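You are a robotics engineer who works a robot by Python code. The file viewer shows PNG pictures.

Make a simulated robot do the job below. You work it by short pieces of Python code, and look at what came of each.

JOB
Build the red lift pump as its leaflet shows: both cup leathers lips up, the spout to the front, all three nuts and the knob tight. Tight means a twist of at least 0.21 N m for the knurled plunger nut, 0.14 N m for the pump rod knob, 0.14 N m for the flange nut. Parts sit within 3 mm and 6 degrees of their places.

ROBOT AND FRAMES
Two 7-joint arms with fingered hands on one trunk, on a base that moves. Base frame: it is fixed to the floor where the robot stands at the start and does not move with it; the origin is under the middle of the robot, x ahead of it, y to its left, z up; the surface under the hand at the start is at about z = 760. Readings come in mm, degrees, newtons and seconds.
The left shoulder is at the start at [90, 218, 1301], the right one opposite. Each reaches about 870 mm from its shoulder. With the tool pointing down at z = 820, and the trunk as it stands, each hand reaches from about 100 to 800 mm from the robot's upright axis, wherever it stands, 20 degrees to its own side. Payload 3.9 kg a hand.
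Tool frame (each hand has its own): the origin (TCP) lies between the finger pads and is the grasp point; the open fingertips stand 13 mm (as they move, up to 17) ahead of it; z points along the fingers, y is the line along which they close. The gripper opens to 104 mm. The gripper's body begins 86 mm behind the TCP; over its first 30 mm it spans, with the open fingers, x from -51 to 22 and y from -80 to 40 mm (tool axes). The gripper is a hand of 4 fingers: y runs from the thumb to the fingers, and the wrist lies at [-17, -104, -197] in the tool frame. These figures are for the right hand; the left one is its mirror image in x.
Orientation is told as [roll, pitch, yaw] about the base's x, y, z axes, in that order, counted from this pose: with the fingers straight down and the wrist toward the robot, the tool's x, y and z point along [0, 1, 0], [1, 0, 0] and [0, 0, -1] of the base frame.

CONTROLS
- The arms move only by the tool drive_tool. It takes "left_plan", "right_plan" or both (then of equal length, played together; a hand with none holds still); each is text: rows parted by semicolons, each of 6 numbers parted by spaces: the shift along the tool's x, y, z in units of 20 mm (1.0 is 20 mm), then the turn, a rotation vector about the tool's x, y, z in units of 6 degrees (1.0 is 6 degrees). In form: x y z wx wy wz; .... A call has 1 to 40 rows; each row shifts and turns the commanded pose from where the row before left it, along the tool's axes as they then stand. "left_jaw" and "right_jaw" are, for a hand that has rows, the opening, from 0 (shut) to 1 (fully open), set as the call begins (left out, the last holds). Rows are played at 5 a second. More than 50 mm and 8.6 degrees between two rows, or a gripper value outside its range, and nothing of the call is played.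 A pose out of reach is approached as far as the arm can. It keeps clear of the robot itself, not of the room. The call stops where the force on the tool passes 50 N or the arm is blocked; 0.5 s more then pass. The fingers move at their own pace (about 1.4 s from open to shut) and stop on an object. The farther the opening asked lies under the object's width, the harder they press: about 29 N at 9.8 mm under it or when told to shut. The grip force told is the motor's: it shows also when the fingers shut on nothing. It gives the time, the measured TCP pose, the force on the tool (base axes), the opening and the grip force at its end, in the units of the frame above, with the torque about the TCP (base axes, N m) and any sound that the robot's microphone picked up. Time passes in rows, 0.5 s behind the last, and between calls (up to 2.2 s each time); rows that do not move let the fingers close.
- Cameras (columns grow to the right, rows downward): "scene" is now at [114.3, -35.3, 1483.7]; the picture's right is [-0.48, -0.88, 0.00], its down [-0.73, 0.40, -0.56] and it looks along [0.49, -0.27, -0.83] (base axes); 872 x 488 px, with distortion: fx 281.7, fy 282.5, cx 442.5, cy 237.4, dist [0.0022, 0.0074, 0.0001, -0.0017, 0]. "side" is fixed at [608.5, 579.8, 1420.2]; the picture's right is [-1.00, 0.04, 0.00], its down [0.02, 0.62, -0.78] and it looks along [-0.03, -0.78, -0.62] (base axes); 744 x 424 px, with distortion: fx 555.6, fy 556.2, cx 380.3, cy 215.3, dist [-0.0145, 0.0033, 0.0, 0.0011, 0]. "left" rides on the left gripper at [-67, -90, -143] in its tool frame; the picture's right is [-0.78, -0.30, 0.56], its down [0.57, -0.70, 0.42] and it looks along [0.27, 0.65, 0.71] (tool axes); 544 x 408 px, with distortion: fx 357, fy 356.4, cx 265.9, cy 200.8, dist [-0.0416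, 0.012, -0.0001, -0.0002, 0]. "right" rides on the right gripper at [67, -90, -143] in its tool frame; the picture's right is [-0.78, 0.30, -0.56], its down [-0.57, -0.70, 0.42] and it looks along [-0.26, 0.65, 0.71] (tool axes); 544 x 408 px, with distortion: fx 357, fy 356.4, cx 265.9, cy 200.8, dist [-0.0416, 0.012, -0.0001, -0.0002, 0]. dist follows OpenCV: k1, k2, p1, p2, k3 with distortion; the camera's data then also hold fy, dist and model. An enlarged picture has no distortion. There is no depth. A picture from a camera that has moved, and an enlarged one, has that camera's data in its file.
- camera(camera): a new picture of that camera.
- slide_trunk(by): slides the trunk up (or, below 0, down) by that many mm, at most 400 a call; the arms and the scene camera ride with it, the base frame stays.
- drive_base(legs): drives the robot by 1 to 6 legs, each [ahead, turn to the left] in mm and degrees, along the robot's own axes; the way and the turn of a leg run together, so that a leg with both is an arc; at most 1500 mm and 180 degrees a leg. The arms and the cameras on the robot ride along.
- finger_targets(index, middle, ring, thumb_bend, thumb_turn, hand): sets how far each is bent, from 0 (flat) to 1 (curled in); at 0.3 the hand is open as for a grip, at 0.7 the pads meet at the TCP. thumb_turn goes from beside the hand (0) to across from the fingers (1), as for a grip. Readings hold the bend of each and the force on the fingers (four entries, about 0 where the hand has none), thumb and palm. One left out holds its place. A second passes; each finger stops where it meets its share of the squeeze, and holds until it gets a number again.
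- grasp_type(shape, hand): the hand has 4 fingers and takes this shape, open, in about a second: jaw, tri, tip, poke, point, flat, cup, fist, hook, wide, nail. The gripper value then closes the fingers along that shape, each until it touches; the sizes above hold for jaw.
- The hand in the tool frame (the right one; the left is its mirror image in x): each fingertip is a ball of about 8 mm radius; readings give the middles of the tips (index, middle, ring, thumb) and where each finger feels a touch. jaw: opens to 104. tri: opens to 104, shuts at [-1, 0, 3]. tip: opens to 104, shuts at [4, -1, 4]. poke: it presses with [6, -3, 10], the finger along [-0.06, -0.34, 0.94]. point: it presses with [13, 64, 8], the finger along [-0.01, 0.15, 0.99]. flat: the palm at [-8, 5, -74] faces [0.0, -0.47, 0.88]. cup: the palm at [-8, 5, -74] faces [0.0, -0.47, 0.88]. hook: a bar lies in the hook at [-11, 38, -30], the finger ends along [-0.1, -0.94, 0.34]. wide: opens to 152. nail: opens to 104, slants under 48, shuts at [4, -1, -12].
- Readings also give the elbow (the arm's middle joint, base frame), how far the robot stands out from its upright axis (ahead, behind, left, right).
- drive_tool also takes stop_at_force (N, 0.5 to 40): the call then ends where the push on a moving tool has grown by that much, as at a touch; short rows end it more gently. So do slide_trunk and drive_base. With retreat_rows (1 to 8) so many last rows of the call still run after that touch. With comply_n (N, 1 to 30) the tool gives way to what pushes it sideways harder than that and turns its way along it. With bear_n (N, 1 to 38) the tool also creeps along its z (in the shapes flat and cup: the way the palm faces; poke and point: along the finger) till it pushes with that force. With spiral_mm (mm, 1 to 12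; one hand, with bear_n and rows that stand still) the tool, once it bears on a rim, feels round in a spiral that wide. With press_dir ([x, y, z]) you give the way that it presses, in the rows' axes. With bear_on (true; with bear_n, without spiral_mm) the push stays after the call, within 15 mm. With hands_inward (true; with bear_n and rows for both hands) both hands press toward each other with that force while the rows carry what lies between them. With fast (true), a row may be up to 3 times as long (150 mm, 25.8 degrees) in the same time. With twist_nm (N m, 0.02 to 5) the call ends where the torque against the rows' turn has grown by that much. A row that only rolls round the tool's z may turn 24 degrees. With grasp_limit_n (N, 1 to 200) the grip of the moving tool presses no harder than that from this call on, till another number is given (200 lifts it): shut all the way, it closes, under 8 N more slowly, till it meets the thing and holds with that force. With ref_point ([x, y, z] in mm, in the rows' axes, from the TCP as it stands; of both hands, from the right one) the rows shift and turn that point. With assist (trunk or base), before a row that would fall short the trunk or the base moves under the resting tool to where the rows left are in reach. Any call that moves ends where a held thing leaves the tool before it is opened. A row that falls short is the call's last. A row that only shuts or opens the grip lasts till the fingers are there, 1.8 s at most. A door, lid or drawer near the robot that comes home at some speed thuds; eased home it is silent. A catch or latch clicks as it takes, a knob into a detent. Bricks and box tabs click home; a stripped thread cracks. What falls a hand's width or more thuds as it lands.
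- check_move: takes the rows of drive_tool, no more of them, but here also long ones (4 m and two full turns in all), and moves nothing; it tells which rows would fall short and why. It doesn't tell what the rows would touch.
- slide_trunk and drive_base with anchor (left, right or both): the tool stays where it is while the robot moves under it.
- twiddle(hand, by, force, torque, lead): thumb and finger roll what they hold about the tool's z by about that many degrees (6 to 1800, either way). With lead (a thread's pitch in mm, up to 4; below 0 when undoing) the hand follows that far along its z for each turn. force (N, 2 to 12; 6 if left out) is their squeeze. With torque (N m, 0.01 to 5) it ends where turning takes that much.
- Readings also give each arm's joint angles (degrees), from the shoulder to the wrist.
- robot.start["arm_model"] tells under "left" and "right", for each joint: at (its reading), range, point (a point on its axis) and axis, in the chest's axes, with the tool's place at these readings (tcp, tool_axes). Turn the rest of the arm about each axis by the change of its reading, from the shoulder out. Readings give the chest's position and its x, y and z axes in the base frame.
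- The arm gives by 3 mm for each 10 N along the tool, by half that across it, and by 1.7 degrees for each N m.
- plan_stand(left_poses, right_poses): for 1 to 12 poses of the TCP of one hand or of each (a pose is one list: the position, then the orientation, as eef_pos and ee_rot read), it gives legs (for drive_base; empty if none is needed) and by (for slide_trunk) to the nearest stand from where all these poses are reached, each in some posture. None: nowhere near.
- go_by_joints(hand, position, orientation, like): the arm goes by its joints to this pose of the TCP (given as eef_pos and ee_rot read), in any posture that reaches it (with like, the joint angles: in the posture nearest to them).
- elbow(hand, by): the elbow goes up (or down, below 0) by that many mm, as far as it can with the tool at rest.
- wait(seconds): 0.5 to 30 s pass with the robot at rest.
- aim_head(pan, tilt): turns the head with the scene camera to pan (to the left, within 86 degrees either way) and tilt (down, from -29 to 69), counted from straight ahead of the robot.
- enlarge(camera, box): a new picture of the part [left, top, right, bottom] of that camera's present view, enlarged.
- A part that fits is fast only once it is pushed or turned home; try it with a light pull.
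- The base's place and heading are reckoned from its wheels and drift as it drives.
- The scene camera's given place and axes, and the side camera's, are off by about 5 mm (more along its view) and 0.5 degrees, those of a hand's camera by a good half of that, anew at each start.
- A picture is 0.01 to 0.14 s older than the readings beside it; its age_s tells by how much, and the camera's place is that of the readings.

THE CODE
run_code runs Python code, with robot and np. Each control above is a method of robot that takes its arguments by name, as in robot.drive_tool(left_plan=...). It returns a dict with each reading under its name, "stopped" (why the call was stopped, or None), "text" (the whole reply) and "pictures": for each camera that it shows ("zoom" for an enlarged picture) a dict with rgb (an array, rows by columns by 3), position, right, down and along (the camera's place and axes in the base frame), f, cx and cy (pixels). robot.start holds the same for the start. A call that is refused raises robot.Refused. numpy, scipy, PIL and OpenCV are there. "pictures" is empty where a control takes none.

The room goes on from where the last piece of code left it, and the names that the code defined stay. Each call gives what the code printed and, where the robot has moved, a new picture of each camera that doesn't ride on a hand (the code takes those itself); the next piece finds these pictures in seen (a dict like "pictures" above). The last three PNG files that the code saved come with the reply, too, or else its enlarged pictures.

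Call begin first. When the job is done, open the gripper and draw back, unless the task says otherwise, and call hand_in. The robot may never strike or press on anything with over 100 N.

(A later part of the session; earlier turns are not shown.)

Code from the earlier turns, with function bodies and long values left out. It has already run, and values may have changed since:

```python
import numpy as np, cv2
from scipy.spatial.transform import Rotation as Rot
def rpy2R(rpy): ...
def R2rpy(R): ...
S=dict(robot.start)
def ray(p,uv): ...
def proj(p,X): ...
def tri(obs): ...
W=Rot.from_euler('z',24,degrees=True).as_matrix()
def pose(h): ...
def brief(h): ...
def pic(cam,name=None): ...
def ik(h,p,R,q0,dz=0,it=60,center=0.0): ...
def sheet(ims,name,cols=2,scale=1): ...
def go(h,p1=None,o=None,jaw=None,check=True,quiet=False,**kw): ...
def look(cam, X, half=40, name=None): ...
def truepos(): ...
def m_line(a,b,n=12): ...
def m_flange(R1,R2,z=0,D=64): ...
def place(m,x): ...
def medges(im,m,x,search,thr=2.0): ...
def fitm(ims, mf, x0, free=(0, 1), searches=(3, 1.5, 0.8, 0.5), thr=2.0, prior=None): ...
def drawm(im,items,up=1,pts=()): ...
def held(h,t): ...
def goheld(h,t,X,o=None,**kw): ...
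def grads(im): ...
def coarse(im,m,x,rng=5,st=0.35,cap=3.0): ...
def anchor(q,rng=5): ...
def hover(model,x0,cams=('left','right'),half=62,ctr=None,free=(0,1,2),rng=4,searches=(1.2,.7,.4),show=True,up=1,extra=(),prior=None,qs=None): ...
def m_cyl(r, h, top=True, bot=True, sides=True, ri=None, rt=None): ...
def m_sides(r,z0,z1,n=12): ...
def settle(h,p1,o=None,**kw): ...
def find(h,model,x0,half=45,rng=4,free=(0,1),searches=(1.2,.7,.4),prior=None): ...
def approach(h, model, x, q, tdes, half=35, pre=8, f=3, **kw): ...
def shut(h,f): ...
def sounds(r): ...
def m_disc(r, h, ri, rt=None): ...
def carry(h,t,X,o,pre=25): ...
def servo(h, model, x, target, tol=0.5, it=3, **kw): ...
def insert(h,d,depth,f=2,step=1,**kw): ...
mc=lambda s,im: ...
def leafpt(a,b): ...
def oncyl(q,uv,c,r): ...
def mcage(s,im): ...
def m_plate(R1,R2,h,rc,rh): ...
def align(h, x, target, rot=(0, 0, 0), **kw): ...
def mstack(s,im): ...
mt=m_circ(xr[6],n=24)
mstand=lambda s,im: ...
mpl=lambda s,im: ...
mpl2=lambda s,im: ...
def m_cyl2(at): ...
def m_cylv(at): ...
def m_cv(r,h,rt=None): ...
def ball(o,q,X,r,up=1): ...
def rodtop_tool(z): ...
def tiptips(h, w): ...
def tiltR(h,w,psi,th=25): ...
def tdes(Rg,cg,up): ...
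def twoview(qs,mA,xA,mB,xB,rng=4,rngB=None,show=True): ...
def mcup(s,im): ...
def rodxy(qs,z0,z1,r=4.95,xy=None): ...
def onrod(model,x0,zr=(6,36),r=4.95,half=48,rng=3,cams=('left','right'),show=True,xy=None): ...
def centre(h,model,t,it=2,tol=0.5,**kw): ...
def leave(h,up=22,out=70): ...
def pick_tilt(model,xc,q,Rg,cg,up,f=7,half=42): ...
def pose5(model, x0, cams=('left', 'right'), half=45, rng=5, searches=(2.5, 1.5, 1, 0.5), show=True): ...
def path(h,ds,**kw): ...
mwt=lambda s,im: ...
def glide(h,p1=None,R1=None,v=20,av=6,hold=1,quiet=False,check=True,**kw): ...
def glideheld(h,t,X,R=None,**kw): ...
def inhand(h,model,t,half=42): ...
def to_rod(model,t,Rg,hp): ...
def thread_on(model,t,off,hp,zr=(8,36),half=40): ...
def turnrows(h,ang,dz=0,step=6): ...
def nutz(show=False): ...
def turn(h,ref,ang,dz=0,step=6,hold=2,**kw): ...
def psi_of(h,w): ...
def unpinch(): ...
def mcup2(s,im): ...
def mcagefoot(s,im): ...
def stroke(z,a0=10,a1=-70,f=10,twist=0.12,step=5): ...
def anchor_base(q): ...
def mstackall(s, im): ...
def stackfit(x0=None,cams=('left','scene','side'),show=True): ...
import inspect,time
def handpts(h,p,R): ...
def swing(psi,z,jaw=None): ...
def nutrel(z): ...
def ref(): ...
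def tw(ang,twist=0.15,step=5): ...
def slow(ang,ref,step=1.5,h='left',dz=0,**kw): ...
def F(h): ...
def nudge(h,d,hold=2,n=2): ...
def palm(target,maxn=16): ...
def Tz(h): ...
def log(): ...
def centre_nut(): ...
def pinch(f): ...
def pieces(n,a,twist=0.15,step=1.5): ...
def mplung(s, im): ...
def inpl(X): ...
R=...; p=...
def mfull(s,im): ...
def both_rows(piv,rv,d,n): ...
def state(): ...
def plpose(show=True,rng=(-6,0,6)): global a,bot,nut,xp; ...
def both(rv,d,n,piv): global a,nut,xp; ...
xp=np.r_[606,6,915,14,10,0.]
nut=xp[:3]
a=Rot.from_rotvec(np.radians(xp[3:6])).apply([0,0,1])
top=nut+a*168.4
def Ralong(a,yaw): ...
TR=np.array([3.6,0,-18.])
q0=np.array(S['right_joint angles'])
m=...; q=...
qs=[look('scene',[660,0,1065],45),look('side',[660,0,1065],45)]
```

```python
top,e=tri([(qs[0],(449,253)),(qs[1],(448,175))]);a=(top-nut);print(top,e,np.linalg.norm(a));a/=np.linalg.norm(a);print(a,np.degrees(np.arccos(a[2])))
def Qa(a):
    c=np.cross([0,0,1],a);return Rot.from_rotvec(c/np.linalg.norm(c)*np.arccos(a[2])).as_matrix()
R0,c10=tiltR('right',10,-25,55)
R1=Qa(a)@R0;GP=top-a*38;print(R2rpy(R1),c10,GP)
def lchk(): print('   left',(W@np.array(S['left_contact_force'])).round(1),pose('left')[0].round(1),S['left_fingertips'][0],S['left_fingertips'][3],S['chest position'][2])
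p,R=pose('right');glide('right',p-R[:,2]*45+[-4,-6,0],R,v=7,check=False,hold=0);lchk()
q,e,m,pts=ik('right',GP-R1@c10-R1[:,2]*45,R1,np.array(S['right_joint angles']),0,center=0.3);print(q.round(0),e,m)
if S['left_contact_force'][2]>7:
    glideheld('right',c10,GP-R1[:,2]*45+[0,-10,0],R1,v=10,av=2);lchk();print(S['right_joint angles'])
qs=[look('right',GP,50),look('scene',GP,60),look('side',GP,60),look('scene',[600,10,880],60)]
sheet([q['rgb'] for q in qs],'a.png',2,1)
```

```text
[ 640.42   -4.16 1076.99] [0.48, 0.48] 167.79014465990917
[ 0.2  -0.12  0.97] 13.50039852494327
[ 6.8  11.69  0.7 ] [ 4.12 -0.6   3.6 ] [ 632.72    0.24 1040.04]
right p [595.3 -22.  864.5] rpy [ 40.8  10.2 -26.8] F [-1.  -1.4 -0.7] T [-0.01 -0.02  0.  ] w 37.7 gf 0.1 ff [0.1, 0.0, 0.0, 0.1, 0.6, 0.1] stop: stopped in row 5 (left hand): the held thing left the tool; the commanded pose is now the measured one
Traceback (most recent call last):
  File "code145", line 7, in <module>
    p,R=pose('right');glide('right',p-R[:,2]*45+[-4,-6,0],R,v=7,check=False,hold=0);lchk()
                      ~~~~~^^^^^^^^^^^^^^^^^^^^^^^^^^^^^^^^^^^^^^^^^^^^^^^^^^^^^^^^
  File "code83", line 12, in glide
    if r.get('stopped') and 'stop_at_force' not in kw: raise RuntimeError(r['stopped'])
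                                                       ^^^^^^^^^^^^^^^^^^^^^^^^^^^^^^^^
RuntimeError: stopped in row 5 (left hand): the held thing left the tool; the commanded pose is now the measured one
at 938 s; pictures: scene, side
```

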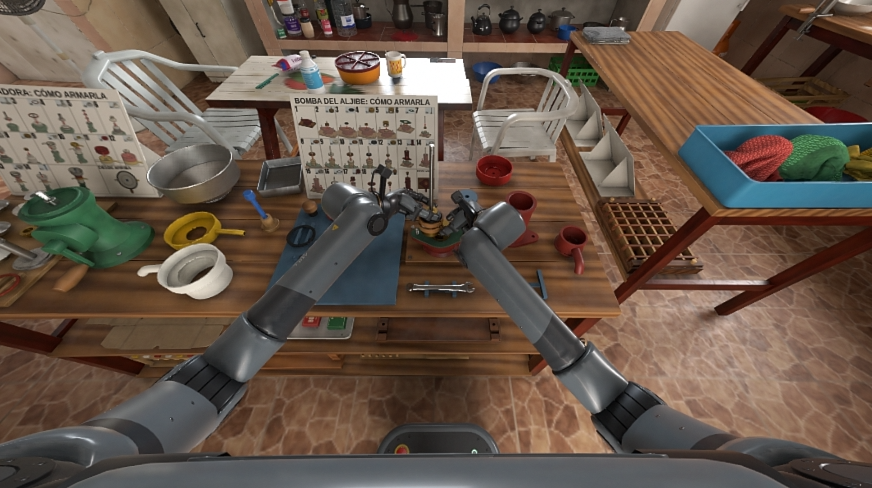

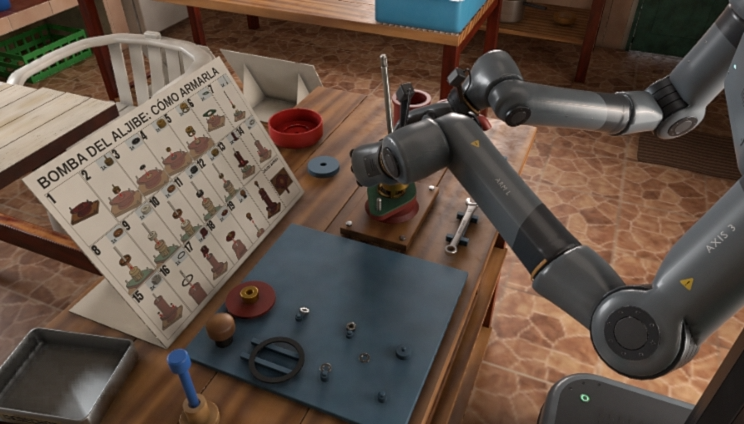

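```python
print(S['text'])
c=np.array([600,25,870.])
qs=[look('scene',c+[0,0,70],130),look('side',c+[0,0,80],140),look('scene',c,50),look('side',c-[0,0,35],40),pic('left'),pic('right')]
sheet([q['rgb'] for q in qs],'a.png',2,1)
```

```text
clock: 938.0
left_eef_pos: [559.5, -231.1, 901.2]
left_ee_rot: [-58.9, 22.9, -12.0]
left_contact_force: [-0.4, 2.7, 3.5]
left_torque: [0.03, -0.05, -0.03]
left_gripper_width: 34.4
left_finger_force: 0.1
left_shape: tip
left_bend: [0.57, 0.93, 0.95, 0.56, 1.0]
left_finger forces: [0.1, 3.9, 0.0, 0.0, 2.4, 0.1]
left_fingertips: [[-9.6, 23.8, 3.7], [11.4, -3.8, -46.2], [29.6, -7.1, -53.8], [0.5, -28.0, 2.8]]
left_touch: [-, [13.2, 3.0, -22.7], -, [-0.1, -25.2, -3.8]]
left_joint angles: [19.1, 25.1, -28.8, 102.7, 41.8, -53.9, 80.1]
left_elbow: [310.3, 215.8, 971.6]
right_eef_pos: [534.9, -262.2, 864.5]
right_ee_rot: [40.8, 10.2, -50.8]
right_contact_force: [-1.5, -0.9, -0.7]
right_torque: [-0.02, -0.01, 0.0]
right_gripper_width: 37.7
right_finger_force: 0.1
right_shape: tip
right_bend: [0.56, 0.93, 0.95, 0.55, 1.0]
right_finger forces: [0.1, 0.0, 0.0, 0.1, 0.6, 0.1]
right_fingertips: [[9.2, 26.1, 4.0], [-11.0, -4.4, -45.3], [-29.7, -6.8, -54.3], [0.6, -27.6, 3.2]]
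right_touch: [-, -, -, [5.0, -25.5, 6.2]]
right_joint angles: [13.0, 14.8, -33.5, 103.4, 3.8, -62.2, 87.1]
right_elbow: [39.4, -320.6, 942.8]
right joints allow a turn about the tool's z of: [90.0, -360.0]
trunk travel left (down, up): [-665.0, 275.0]
robot x, y, heading: [0.1, 2.2, -24.0]
stands out: [660.0, 242.0, 401.0, 346.0]
chest position: [0.6, 1.0, 1212.4]
chest axes: [[0.9139, -0.4059, -0.0001], [0.4059, 0.9139, -0.0006], [0.0003, 0.0005, 1.0]]
head pan, tilt: [-0.1, 52.1]
stops so far: 3, the hardest at 91 N
stopped in row 5 (left hand): the held thing left the tool; the commanded pose is now the measured one
at 938 s; pictures: a.png
```

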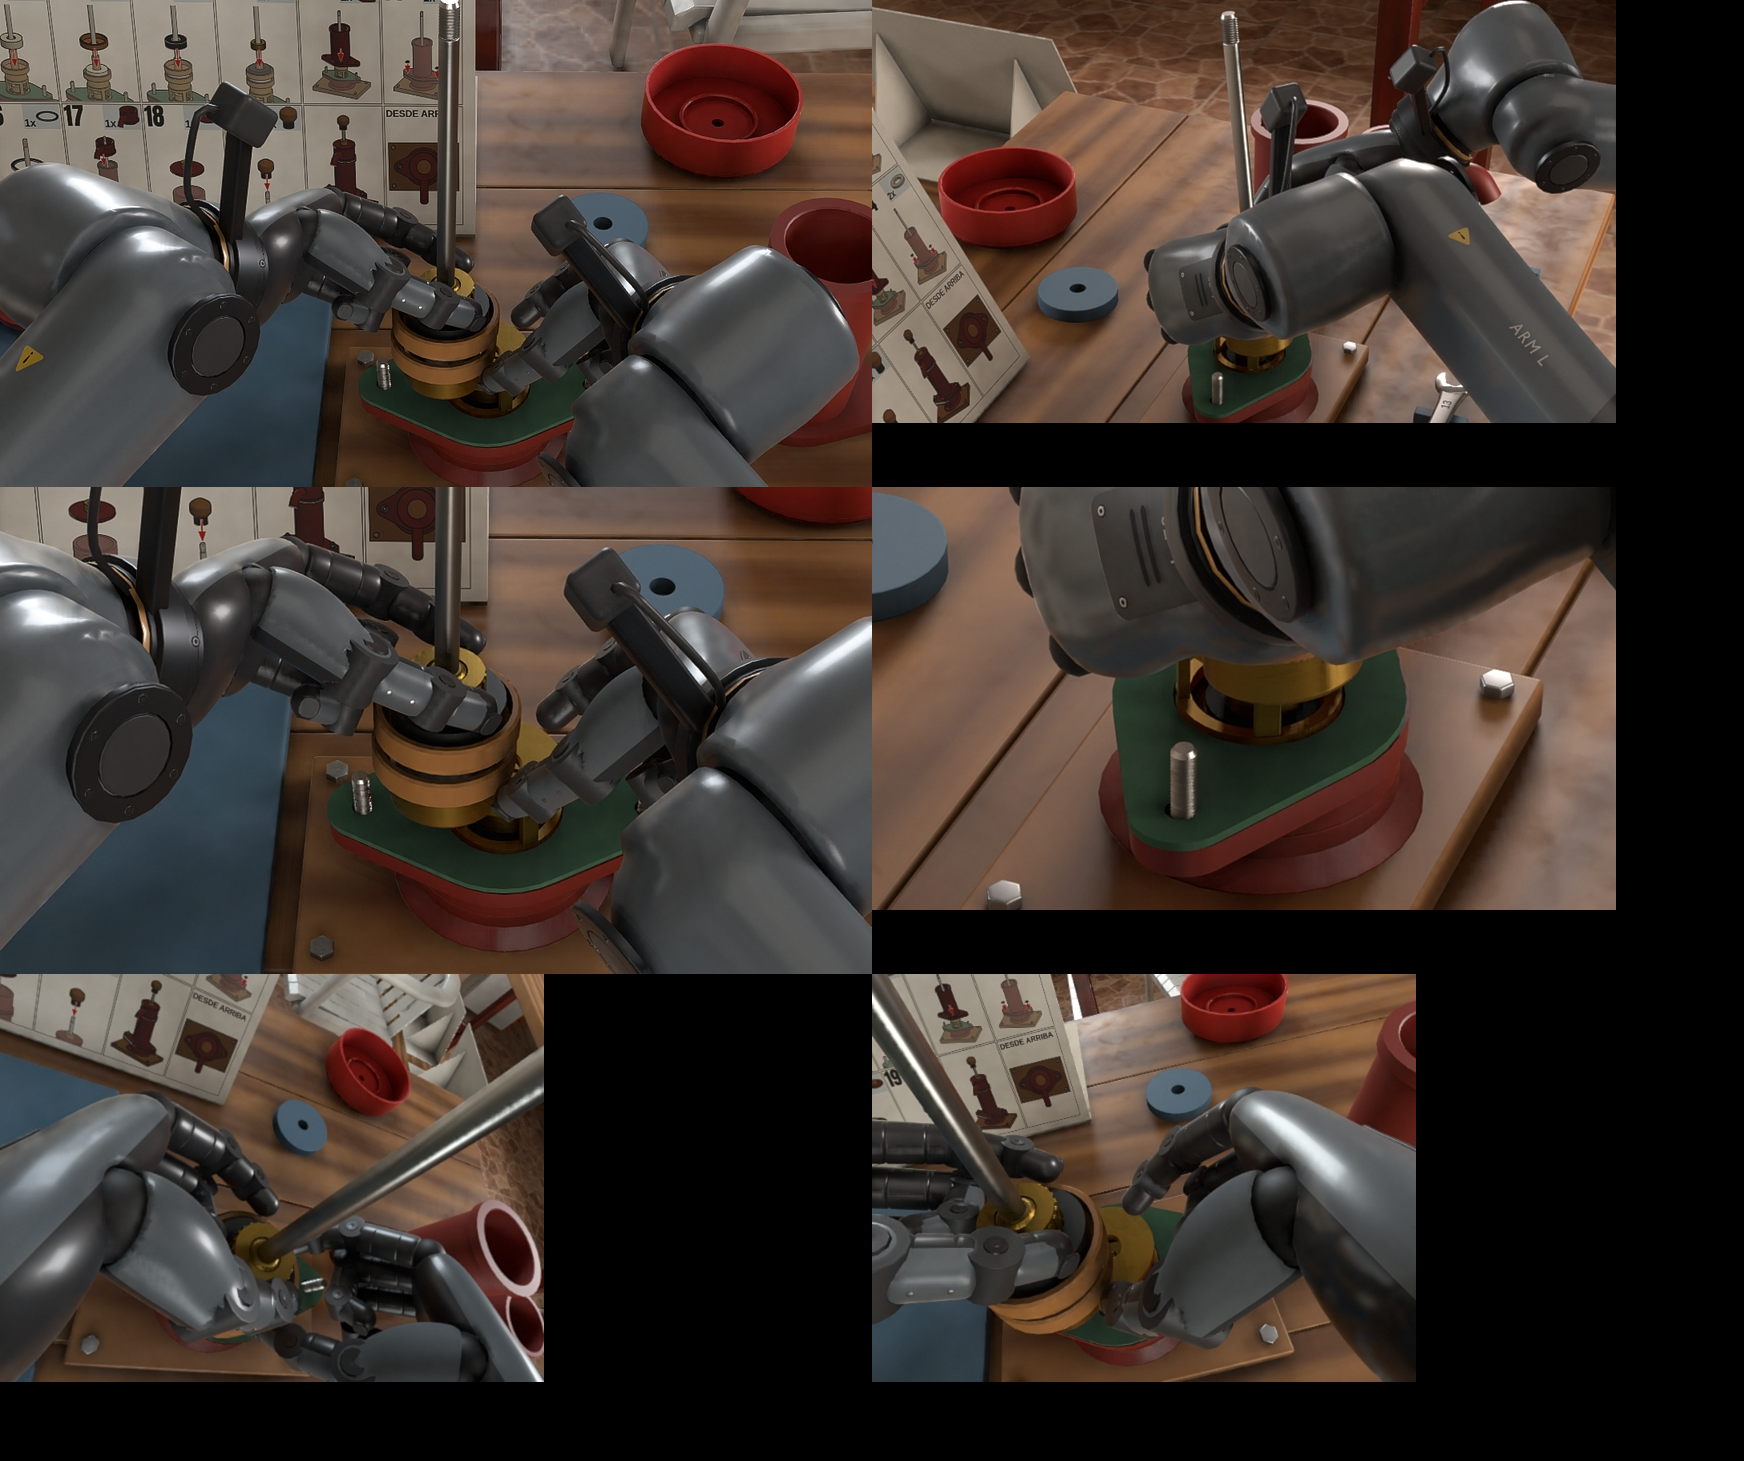

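```python
top,e=tri([(qs[0],(451,3)),(qs[1],(1228-872,14))])
nut,e2=tri([(qs[4],(264,1247-974)),(qs[5],(1021-872,1210-974)),(qs[0],(447,280))]);a=top-nut;print(top,e,nut,e2,np.linalg.norm(a));a/=np.linalg.norm(a)
xp=np.r_[nut,np.degrees(Rot.from_matrix(Qa(a)).as_rotvec())];print(xp)
plpose(rng=(0,))
p,R=pose('left');print('nut top in left tool',R.T@(nut-p),'axis',R.T@a)
print('middle touch',p+R@np.array([13.2,3,-22.7]),'thumb touch',p+R@np.array([-0.1,-25.2,-3.8]))
```

```text
[ 616.83   13.51 1079.36] [0.16, 0.16] [604.17  20.25 907.8 ] [1.42, 0.84, 2.12] 172.1631071455105
[604.17  20.25 907.8    2.25   4.22   0.  ]
plunger nut [600.   19.7 914.8] lean 7.1 az -15 bottom [592.   21.9 848.2] 215 0.18
 lowest edge [614.8  15.7 845.2]
  left 0 [623.7  -1.6 900.6] h 56.6 r 33.3 az -41
  left 3 [579.3  26.6 896.4] h 46.2 r 19.4 az 161
  right 0 [614.1 -38.1 851.5] h 8.0 r 63.6 az -71
  right 3 [586.3  -5.2 884.8] h 36.5 r 27.9 az -111
nut top in left tool [ -0.75  -4.99 -13.98] axis [-0.12  0.19 -0.97]
middle touch [612.46  31.03 921.99] thumb touch [581.62  26.09 903.18]
at 938 s; pictures: a.png
```

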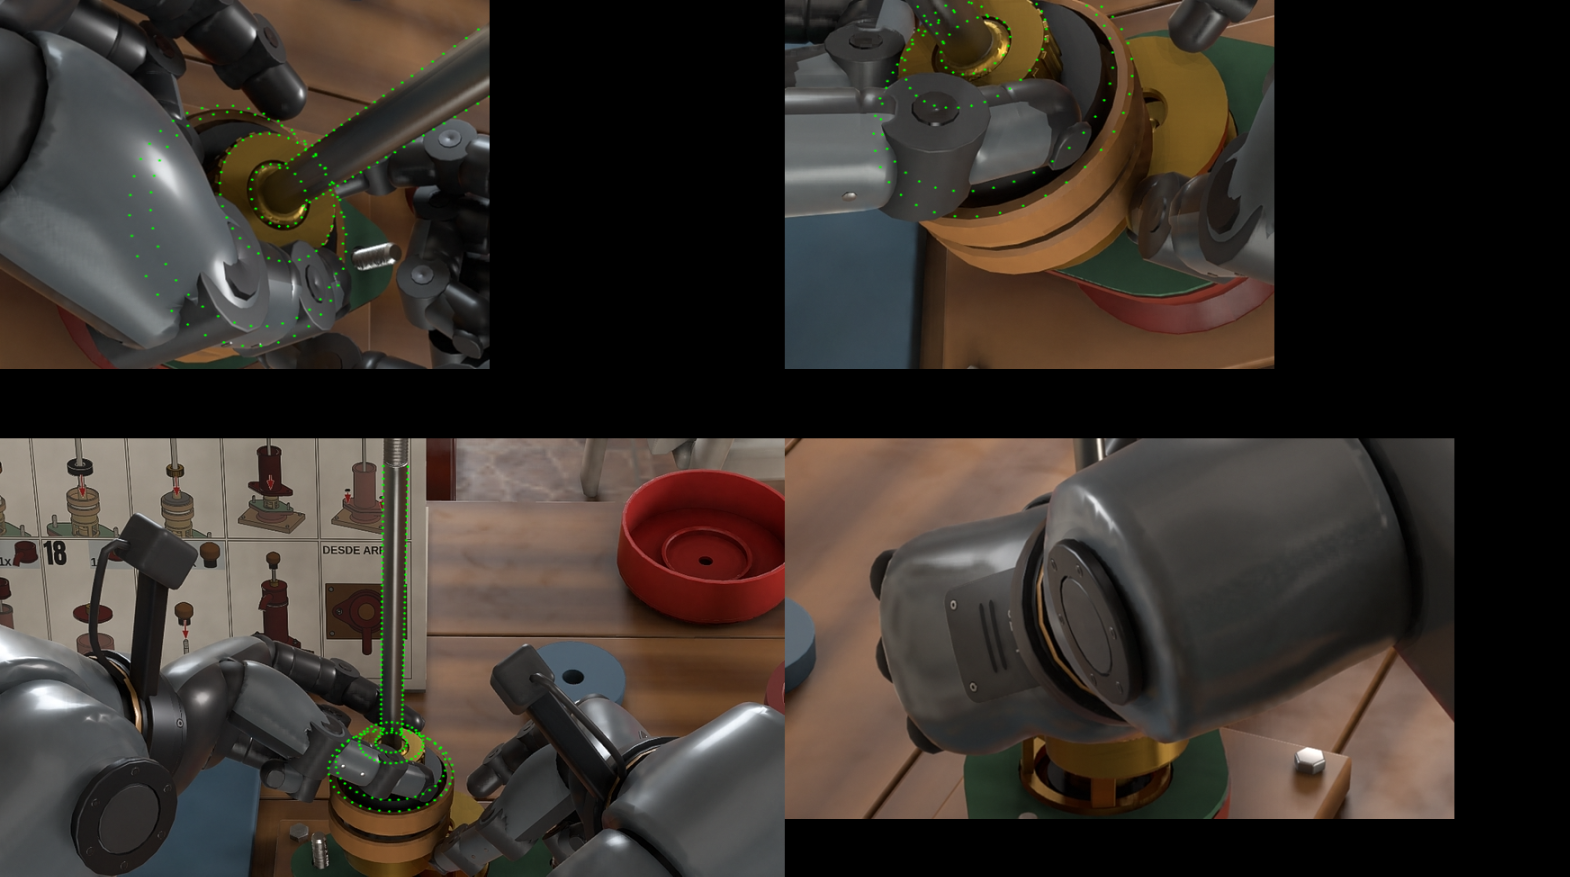

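```python
R0=np.array([[0,1,0],[1,0,0],[0,0,-1.]])
import types,dis
used={}
for n_,f_ in list(globals().items()):
    if isinstance(f_,types.FunctionType) and f_.__code__.co_filename.startswith('code'):
        def walk(co):
            for i in dis.get_instructions(co):
                if i.opname=='LOAD_GLOBAL' and i.argval in globals() and not isinstance(globals()[i.argval],(types.FunctionType,types.ModuleType,type)): used.setdefault(i.argval,set()).add(n_)
            for c_ in co.co_consts:
                if isinstance(c_,types.CodeType): walk(c_)
        walk(f_.__code__)
print({k:sorted(v)[:4] for k,v in used.items()})
brief('left');brief('right')
plpose(rng=(0,))
p,R=pose('left');print('nut top in left tool',R.T@(nut-p),'axis',R.T@a)
print('middle touch',p+R@np.array([13.2,3,-22.7]),'thumb touch',p+R@np.array([-0.1,-25.2,-3.8]))
```

```text
{'R0': ['R2rpy', 'rpy2R'], 'S': ['F', 'Tz', 'brief', 'chest'], 'W': ['F', 'brief', 'chest', 'conv'], 'TP': ['zoom'], 'BASECAM': ['look', 'zoom'], 'robot': ['_zoom0', 'both', 'gj', 'glide'], 'CAL': ['grab'], 'AM': ['fk_c', 'ik', 'iksols'], 'NG': ['gposes', 'res_leaf', 'unpack'], 'GP': ['gposes', 'res_leaf'], 'CAMS': ['calims', 'gposes', 'rematch'], 'groups': ['calims', 'gather', 'gposes', 'rematch'], 'pts': ['leafpts', 'rematch'], 'res': ['leafpts', 'rematch'], 'LO': ['leafpt', 'leafpts', 'rematch'], 'ex': ['leafpt', 'leafpts', 'rematch'], 'ey': ['leafpt', 'leafpts', 'rematch'], 'OBS': ['res_leaf'], 'sigM': ['fun', 'fun2'], 'sigN': ['fun', 'fun2'], 'MC': ['fix'], 'FIX': ['rematch'], 'CI': ['gather'], 'keys': ['gather'], 'P': ['gather', 'meas', 'truepos'], 'ki_': ['fun2'], 'dd': ['fun2'], 'gi_': ['fun2'], 'xy': ['fun2'], 'nn': ['fun2'], 'd0': ['fun2'], 'ANCH': ['anchor', 'hover'], 'B0': ['anchor', 'anchor_base', 'hover', 'm_cv'],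 'mt': ['rodtop_tool', 'to_rod'], 'PL': ['nutz', 'onrod', 'rodxy'], 'ROD': ['to_rod'], 'HUBTOP': ['thread_on'], 'FOL': ['log', 'mcup2', 'mstackall', 'nutrel'], 'TH': ['nutrel', 'swing'], 'AX': ['nutrel', 'swing', 'tw'], 'nz': ['nutrel'], 'ZP': ['centre_nut'], 'cg': ['centre_nut'], 'bot': ['inpl', 'plpose'], 'a': ['both', 'inpl', 'plpose'], 'sd': ['inpl'], 'dn': ['inpl'], 'nut': ['both', 'plpose'], 'xp': ['both', 'plpose']}
left p [605.1  16.4 901.2] rpy [-58.9  22.9  12. ] F [-1.5  2.3  3.5] T [ 0.05 -0.03 -0.03] w 34.4 gf 0.1 ff [0.1, 3.9, 0.0, 0.0, 2.4, 0.1] stop: stopped in row 5 (left hand): the held thing left the tool; the commanded pose is now the measured one
right p [595.3 -22.  864.5] rpy [ 40.8  10.2 -26.8] F [-1.  -1.4 -0.7] T [-0.01 -0.02  0.  ] w 37.7 gf 0.1 ff [0.1, 0.0, 0.0, 0.1, 0.6, 0.1] stop: stopped in row 5 (left hand): the held thing left the tool; the commanded pose is now the measured one
plunger nut [599.4  20.1 915.1] lean 7.7 az -15 bottom [590.7  22.4 848.6] 202 0.22
 lowest edge [613.4  16.2 845.4]
  left 0 [630.7  13.6 897.8] h 54.2 r 34.0 az -12
  left 3 [579.6   8.8 910.4] h 60.2 r 22.2 az -149
  right 0 [623.  -25.2 862.8] h 19.9 r 55.9 az -58
  right 3 [571.9  -7.3 867.4] h 17.2 r 36.0 az -126
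nut top in left tool [-6.92 -9.89 -9.69] axis [-0.85 -0.28 -0.44]
middle touch [602.53  42.74 900.42] thumb touch [582.53  14.92 912.89]
at 938 s; pictures: a.png
```

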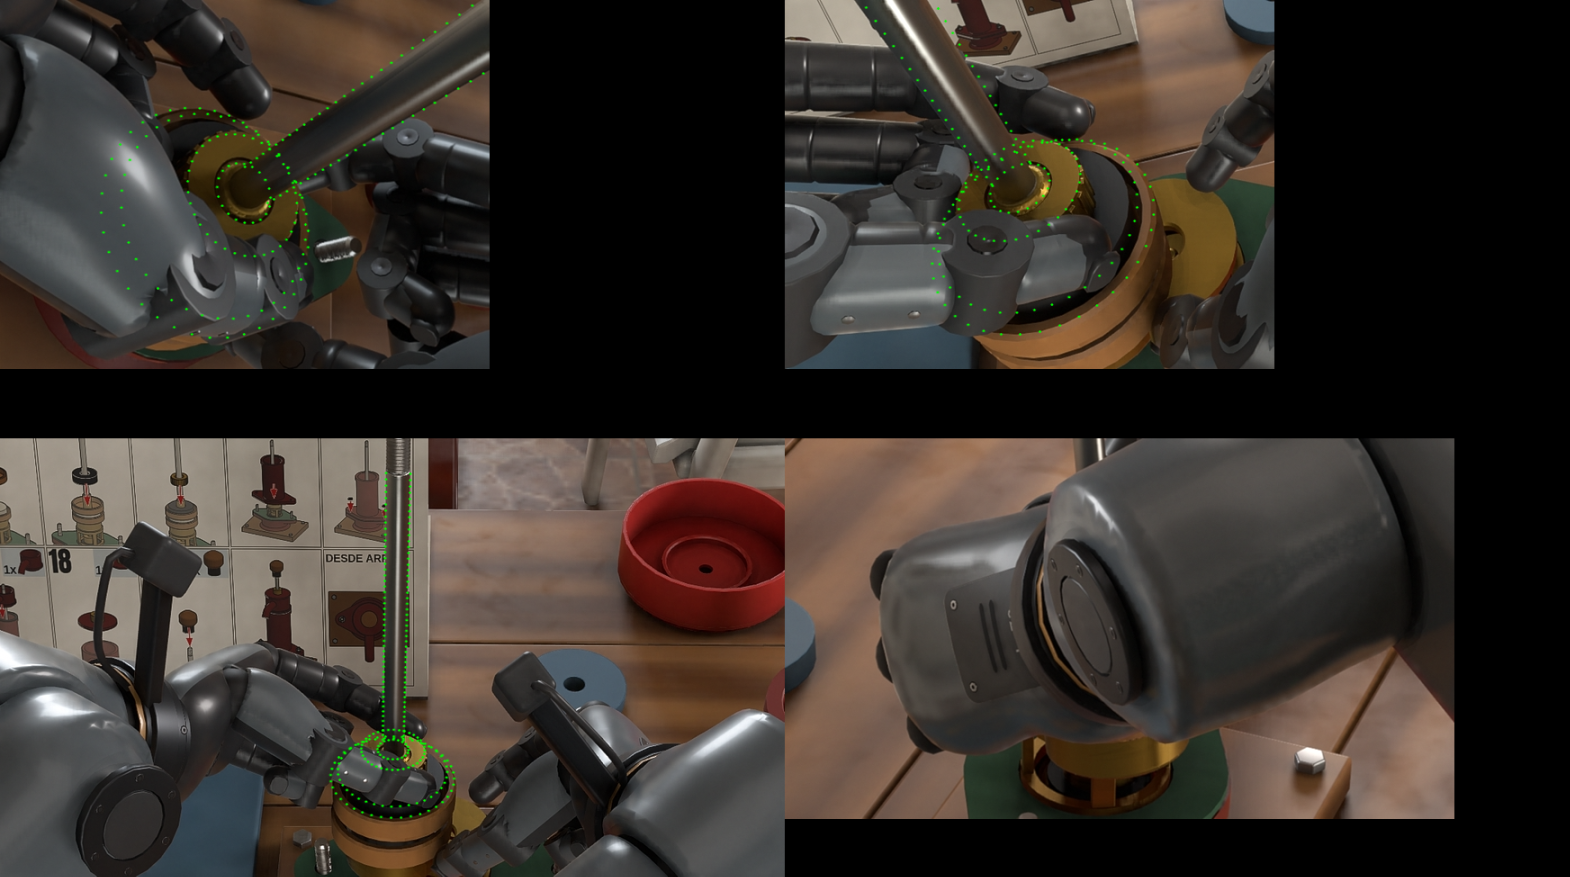

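```python
def lchk(): print('   left',(W@np.array(S['left_contact_force'])).round(1),pose('left')[0].round(1),S['left_finger forces'],S['chest position'][2])
top=nut+a*168.4
Rs,c10=tiltR('right',10,-25,55)
R1=Qa(a)@Rs;GR=top-a*40;print(R2rpy(R1),c10,GR)
p,R=pose('right');glide('right',p+[-9,-14,0],R,v=3,check=False,hold=0);lchk()
p,R=pose('right');glide('right',p+[-6,-25,25],R,v=7,check=False,hold=0);lchk()
q,e,m,_=ik('right',GR-R1@c10-R1[:,2]*45,R1,np.array(S['right_joint angles']),0,center=0.3);print(q.round(0),e,m)
glideheld('right',c10,GR-R1[:,2]*45,R1,v=9,av=2);lchk();print(S['right_joint angles'])
qs=[look('right',GR,50),look('scene',GR,60),look('side',GR,60),look('scene',[600,10,880],60)]
sheet([q['rgb'] for q in qs],'a.png',2,1)
```

```text
[ 47.48  22.55 -40.93] [ 4.12 -0.6   3.6 ] [ 616.06   15.5  1042.35]
right p [584.5 -36.1 864.8] rpy [ 40.9  10.4 -27. ] F [ 0.4 -0.   0. ] T [ 0.04 -0.05  0.02] w 37.7 gf 0.0 ff [0.0, 0.1, 0.0, 0.0, 0.0, 0.0] stop: None
   left [-1.8  2.6  3.6] [605.6  15.4 902.2] [0.2, 4.3, 0.0, 0.1, 4.1, 0.0] 1212.6
right p [576.5 -60.4 890. ] rpy [ 40.9  10.2 -26.9] F [0.2 0.4 0.3] T [-0.01  0.02  0.01] w 37.7 gf 0.0 ff [0.1, 0.0, 0.0, 0.1, 0.0, 0.0] stop: None
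   left [-1.5  1.9  2.7] [605.8  15.4 902.2] [0.7, 4.5, 0.1, 0.0, 2.7, 0.0] 1212.6
[ 33.  20. -29. 119.  19. -94. 115.] 1.0042616656710472e-13 21.37152638028256
right p [ 602.3  -21.8 1068.1] rpy [ 47.   22.3 -41.2] F [ 0.3 -1.2  0.1] T [ 0.01  0.02 -0.01] w 37.7 gf 0.1 ff [0.1, 0.1, 0.0, 0.0, 0.0, 0.1] stop: None
   left [-1.1  0.7  1.3] [606.   14.8 901. ] [0.0, 2.2, 0.0, 0.0, 2.1, 0.1] 1212.2
[31.9, 13.8, -25.6, 117.1, 13.8, -95.9, 109.0]
at 950 s; pictures: scene, side, a.png
```

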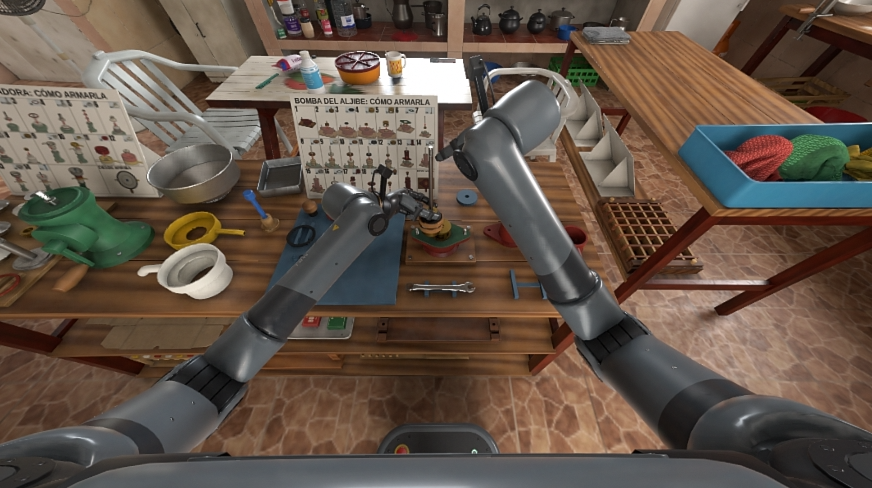

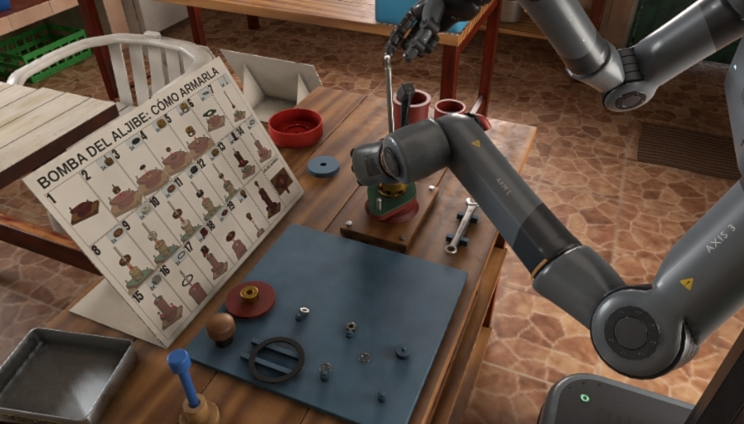

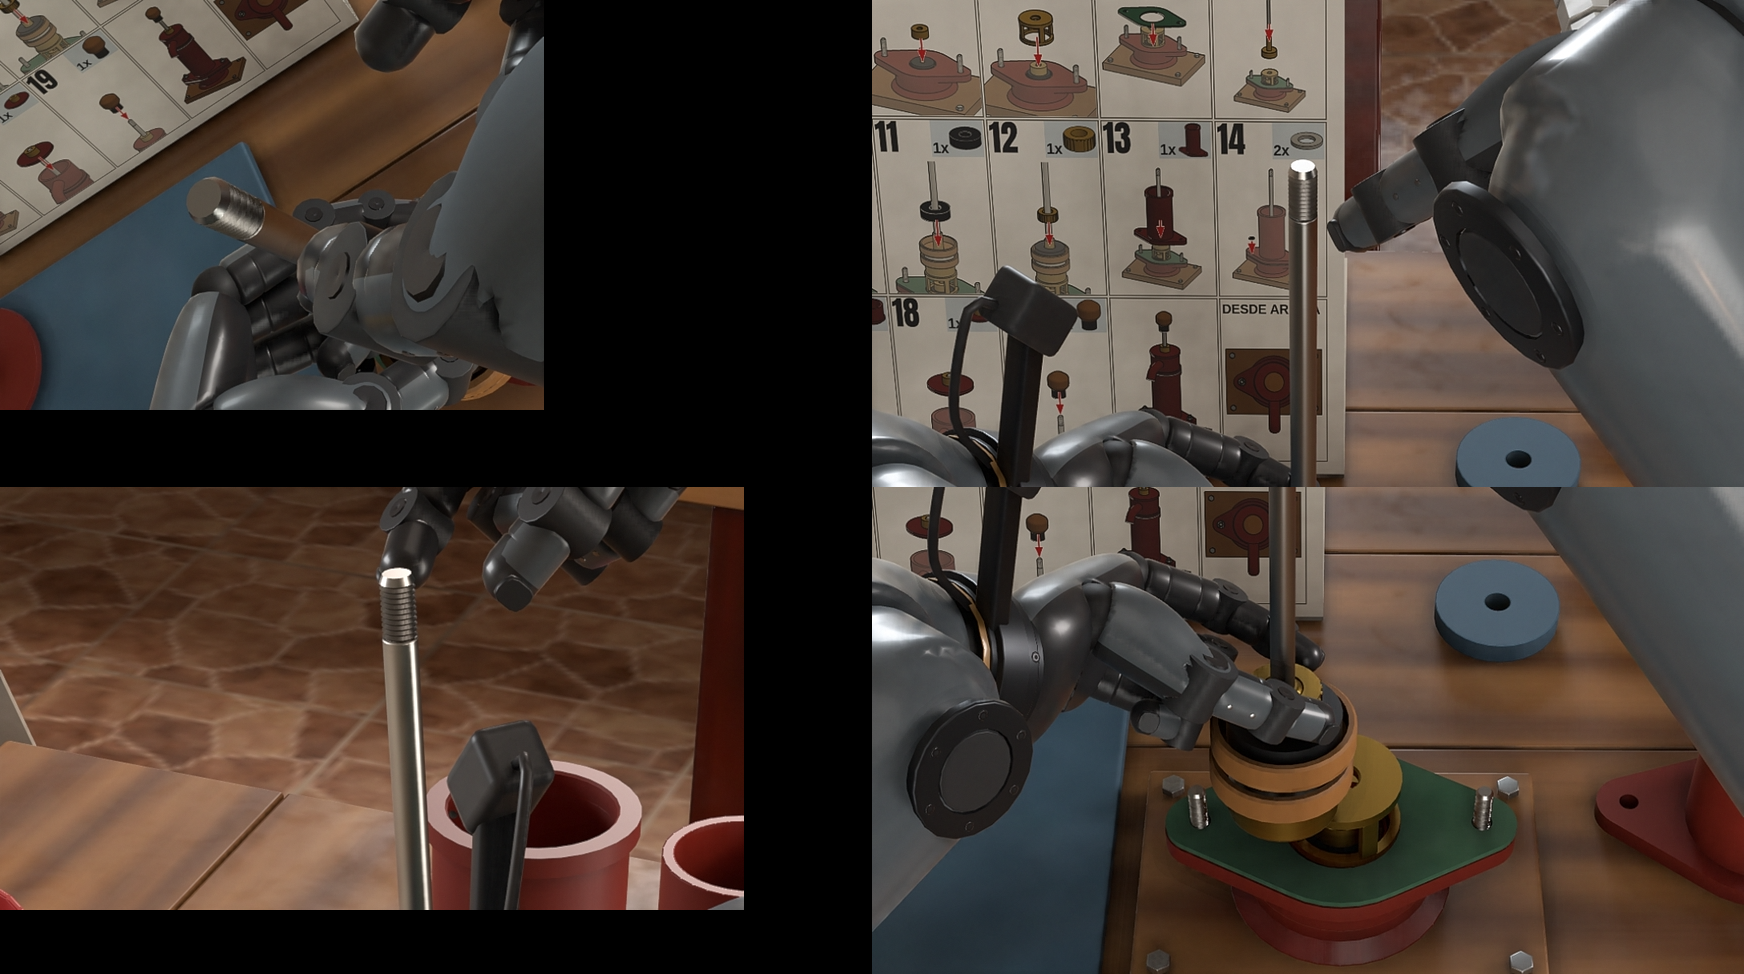

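```python
top,e=tri([(qs[0],(207,200)),(qs[1],(431,166)),(qs[2],(397,87))]);print(top,e)
o,v=ray(qs[0],(207,200));top=o+v*((top-o)@v);print(top)
a=(top-nut)/np.linalg.norm(top-nut);print(a)
GR=top-a*38
cz=c10+[0,0,-1.2]
r=goheld('right',cz,GR-R1[:,2]*14,R1,step=3,stop_at_force=1.5,check=False);lchk()
qs=[look('right',top-a*15,40),look('scene',GR,50),look('side',GR,50)]
p,R=pose('right');tipsW=[p+R@np.array(S['right_fingertips'][k]) for k in(0,3)]
def mk_(q,pts):
    im=q['rgb'].copy()
    for X in pts:
        u=proj(q,X);cv2.circle(im,(int(u[0]),int(u[1])),4,(0,255,0),-1)
    return im
sheet([mk_(q,[top,GR]+tipsW) for q in qs],'a.png',2,1)
```

```text
[ 609.81   15.65 1080.43] [0.84, 0.33, 1.06]
[ 610.59   15.56 1080.73]
[ 0.07 -0.03  1.  ]
right p [ 601.7    2.1 1052.7] rpy [ 47.5  22.7 -41. ] F [-0.3 -0.1  0.2] T [-0.02  0.   -0.02] w 37.7 gf 0.0 ff [0.0, 0.0, 0.1, 0.1, 0.0, 0.0] stop: None
   left [-1.5  1.4  1.5] [606.   14.8 901.1] [0.0, 2.6, 0.0, 0.0, 2.2, 0.1] 1212.2
at 952 s; pictures: scene, side, a.png
```

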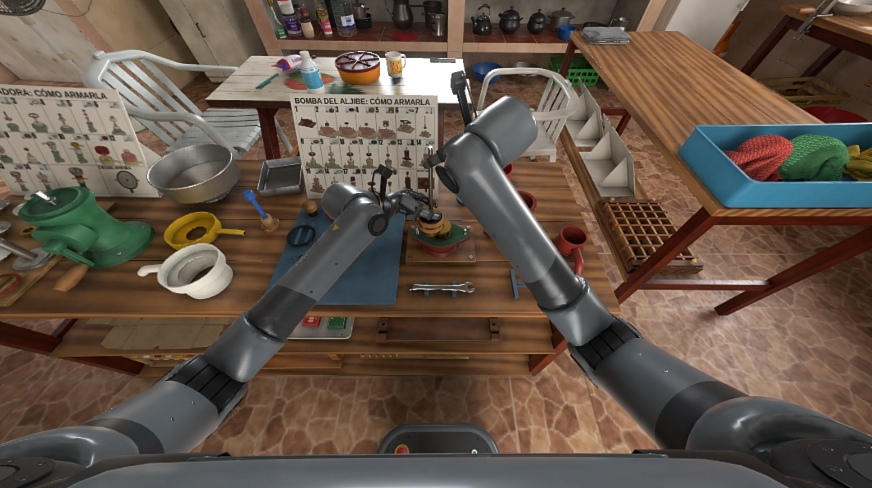

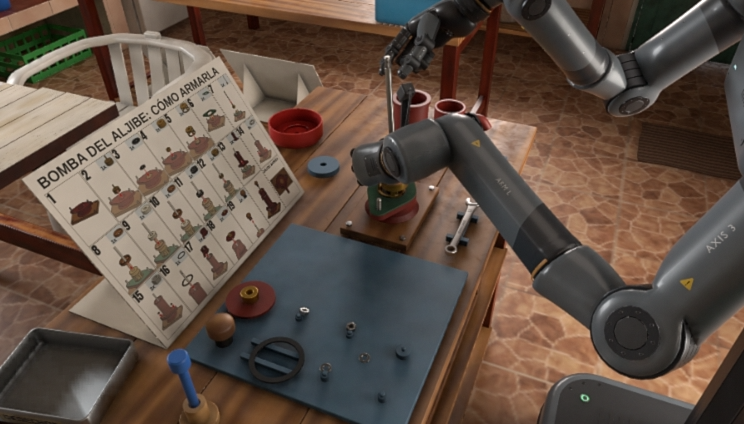

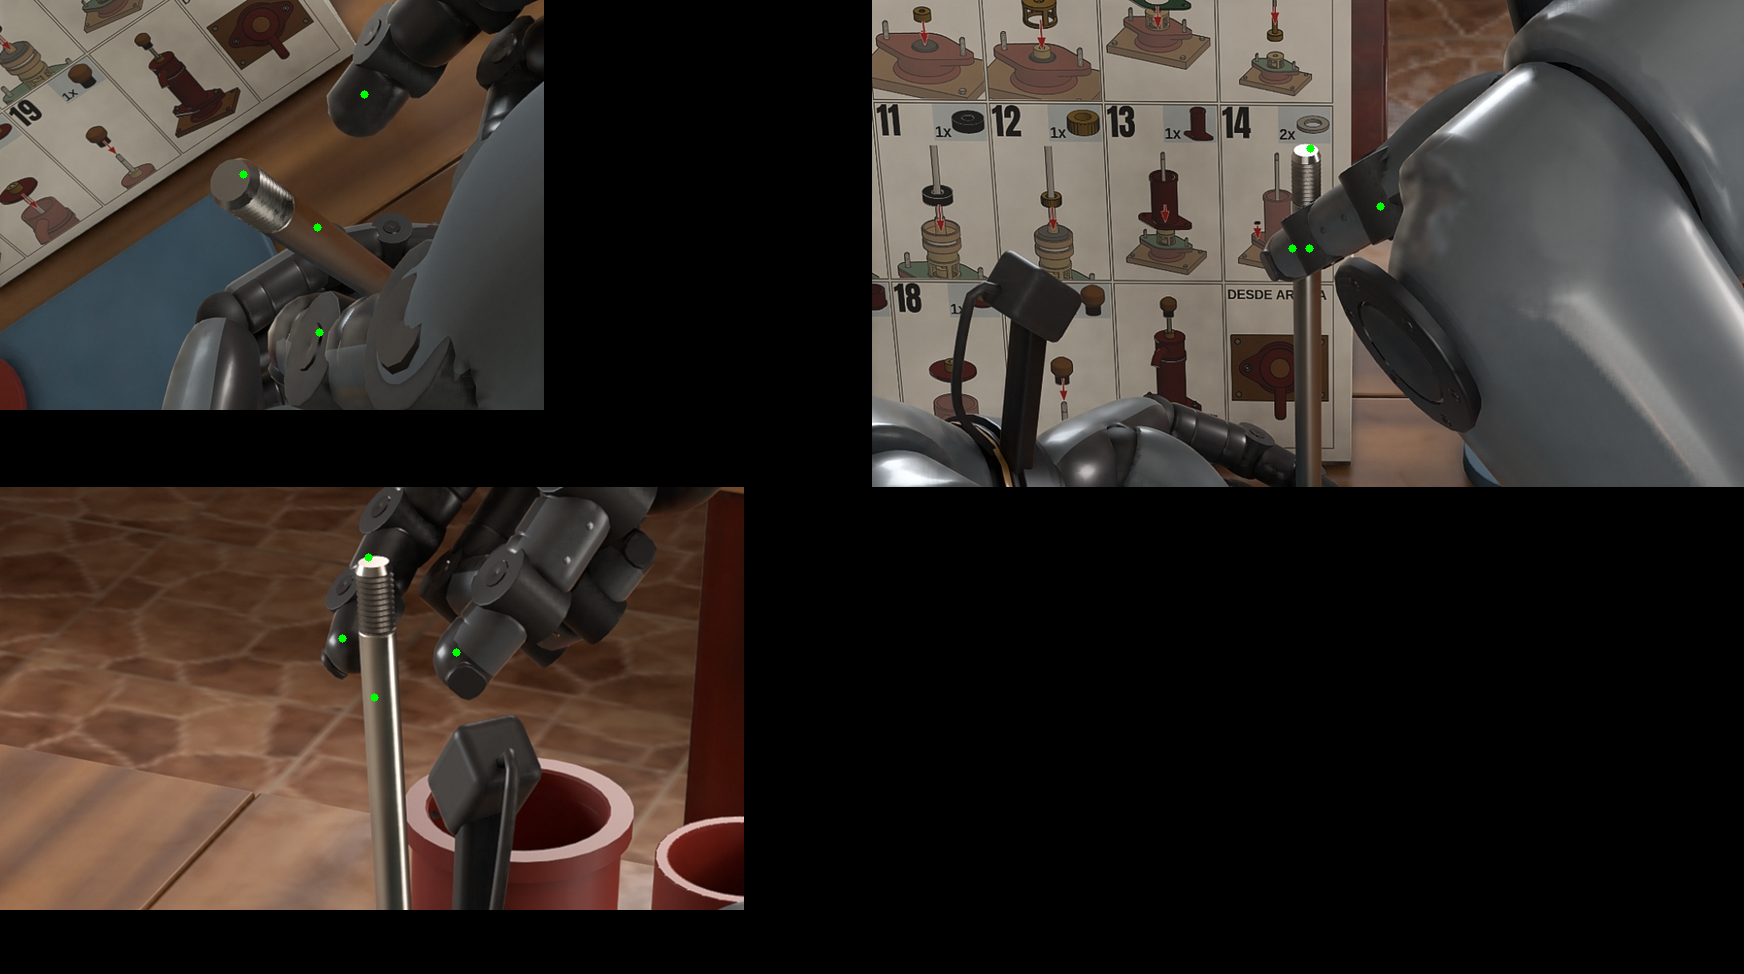

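```python
top,e=tri([(qs[0],(231,185)),(qs[1],(434,150)),(qs[2],(373,76))]);print(top,e)
o,v=ray(qs[0],(231,185));top=o+v*((top-o)@v);print(top)
a=(top-nut)/np.linalg.norm(top-nut);GR=top-a*38
cz=c10+[0,0,-0.9]
d=GR-held('right',cz);print(d)
r=goheld('right',cz,GR,R1,step=1.5,stop_at_force=1.5,check=False);lchk();print(held('right',cz)-GR)
go('right',jaw=0.2,check=False,hold=1,grasp_limit_n=4,quiet=True);print(S['right_fingertips'])
qs=[look('right',top-a*15,40),look('scene',GR,50),look('side',GR,50)]
p,R=pose('right');tipsW=[p+R@np.array(S['right_fingertips'][k]) for k in(0,3)]
sheet([mk_(q,[top,GR]+tipsW) for q in qs],'a.png',2,1)
```

```text
[ 609.22   17.64 1080.89] [1.08, 0.72, 0.96]
[ 609.85   18.35 1081.4 ]
[  2.73  12.98 -10.58]
right p [ 601.7   16.2 1042.1] rpy [ 47.5  22.7 -41. ] F [-0.3  0.1 -0.6] T [-0.03 -0.01  0.  ] w 37.7 gf 0.1 ff [0.0, 0.0, 0.0, 0.0, 0.1, 0.1] stop: None
   left [-1.4  1.8  1.7] [605.9  14.7 901.1] [0.0, 2.4, 0.0, 0.0, 1.7, 0.0] 1212.9
[-2.68  1.16 -0.02]
[[7.9, 16.5, 3.8], [-11.6, -4.0, -46.0], [-29.7, -6.8, -54.3], [-0.1, -18.9, 2.7]]
at 957 s; pictures: scene, side, a.png
```

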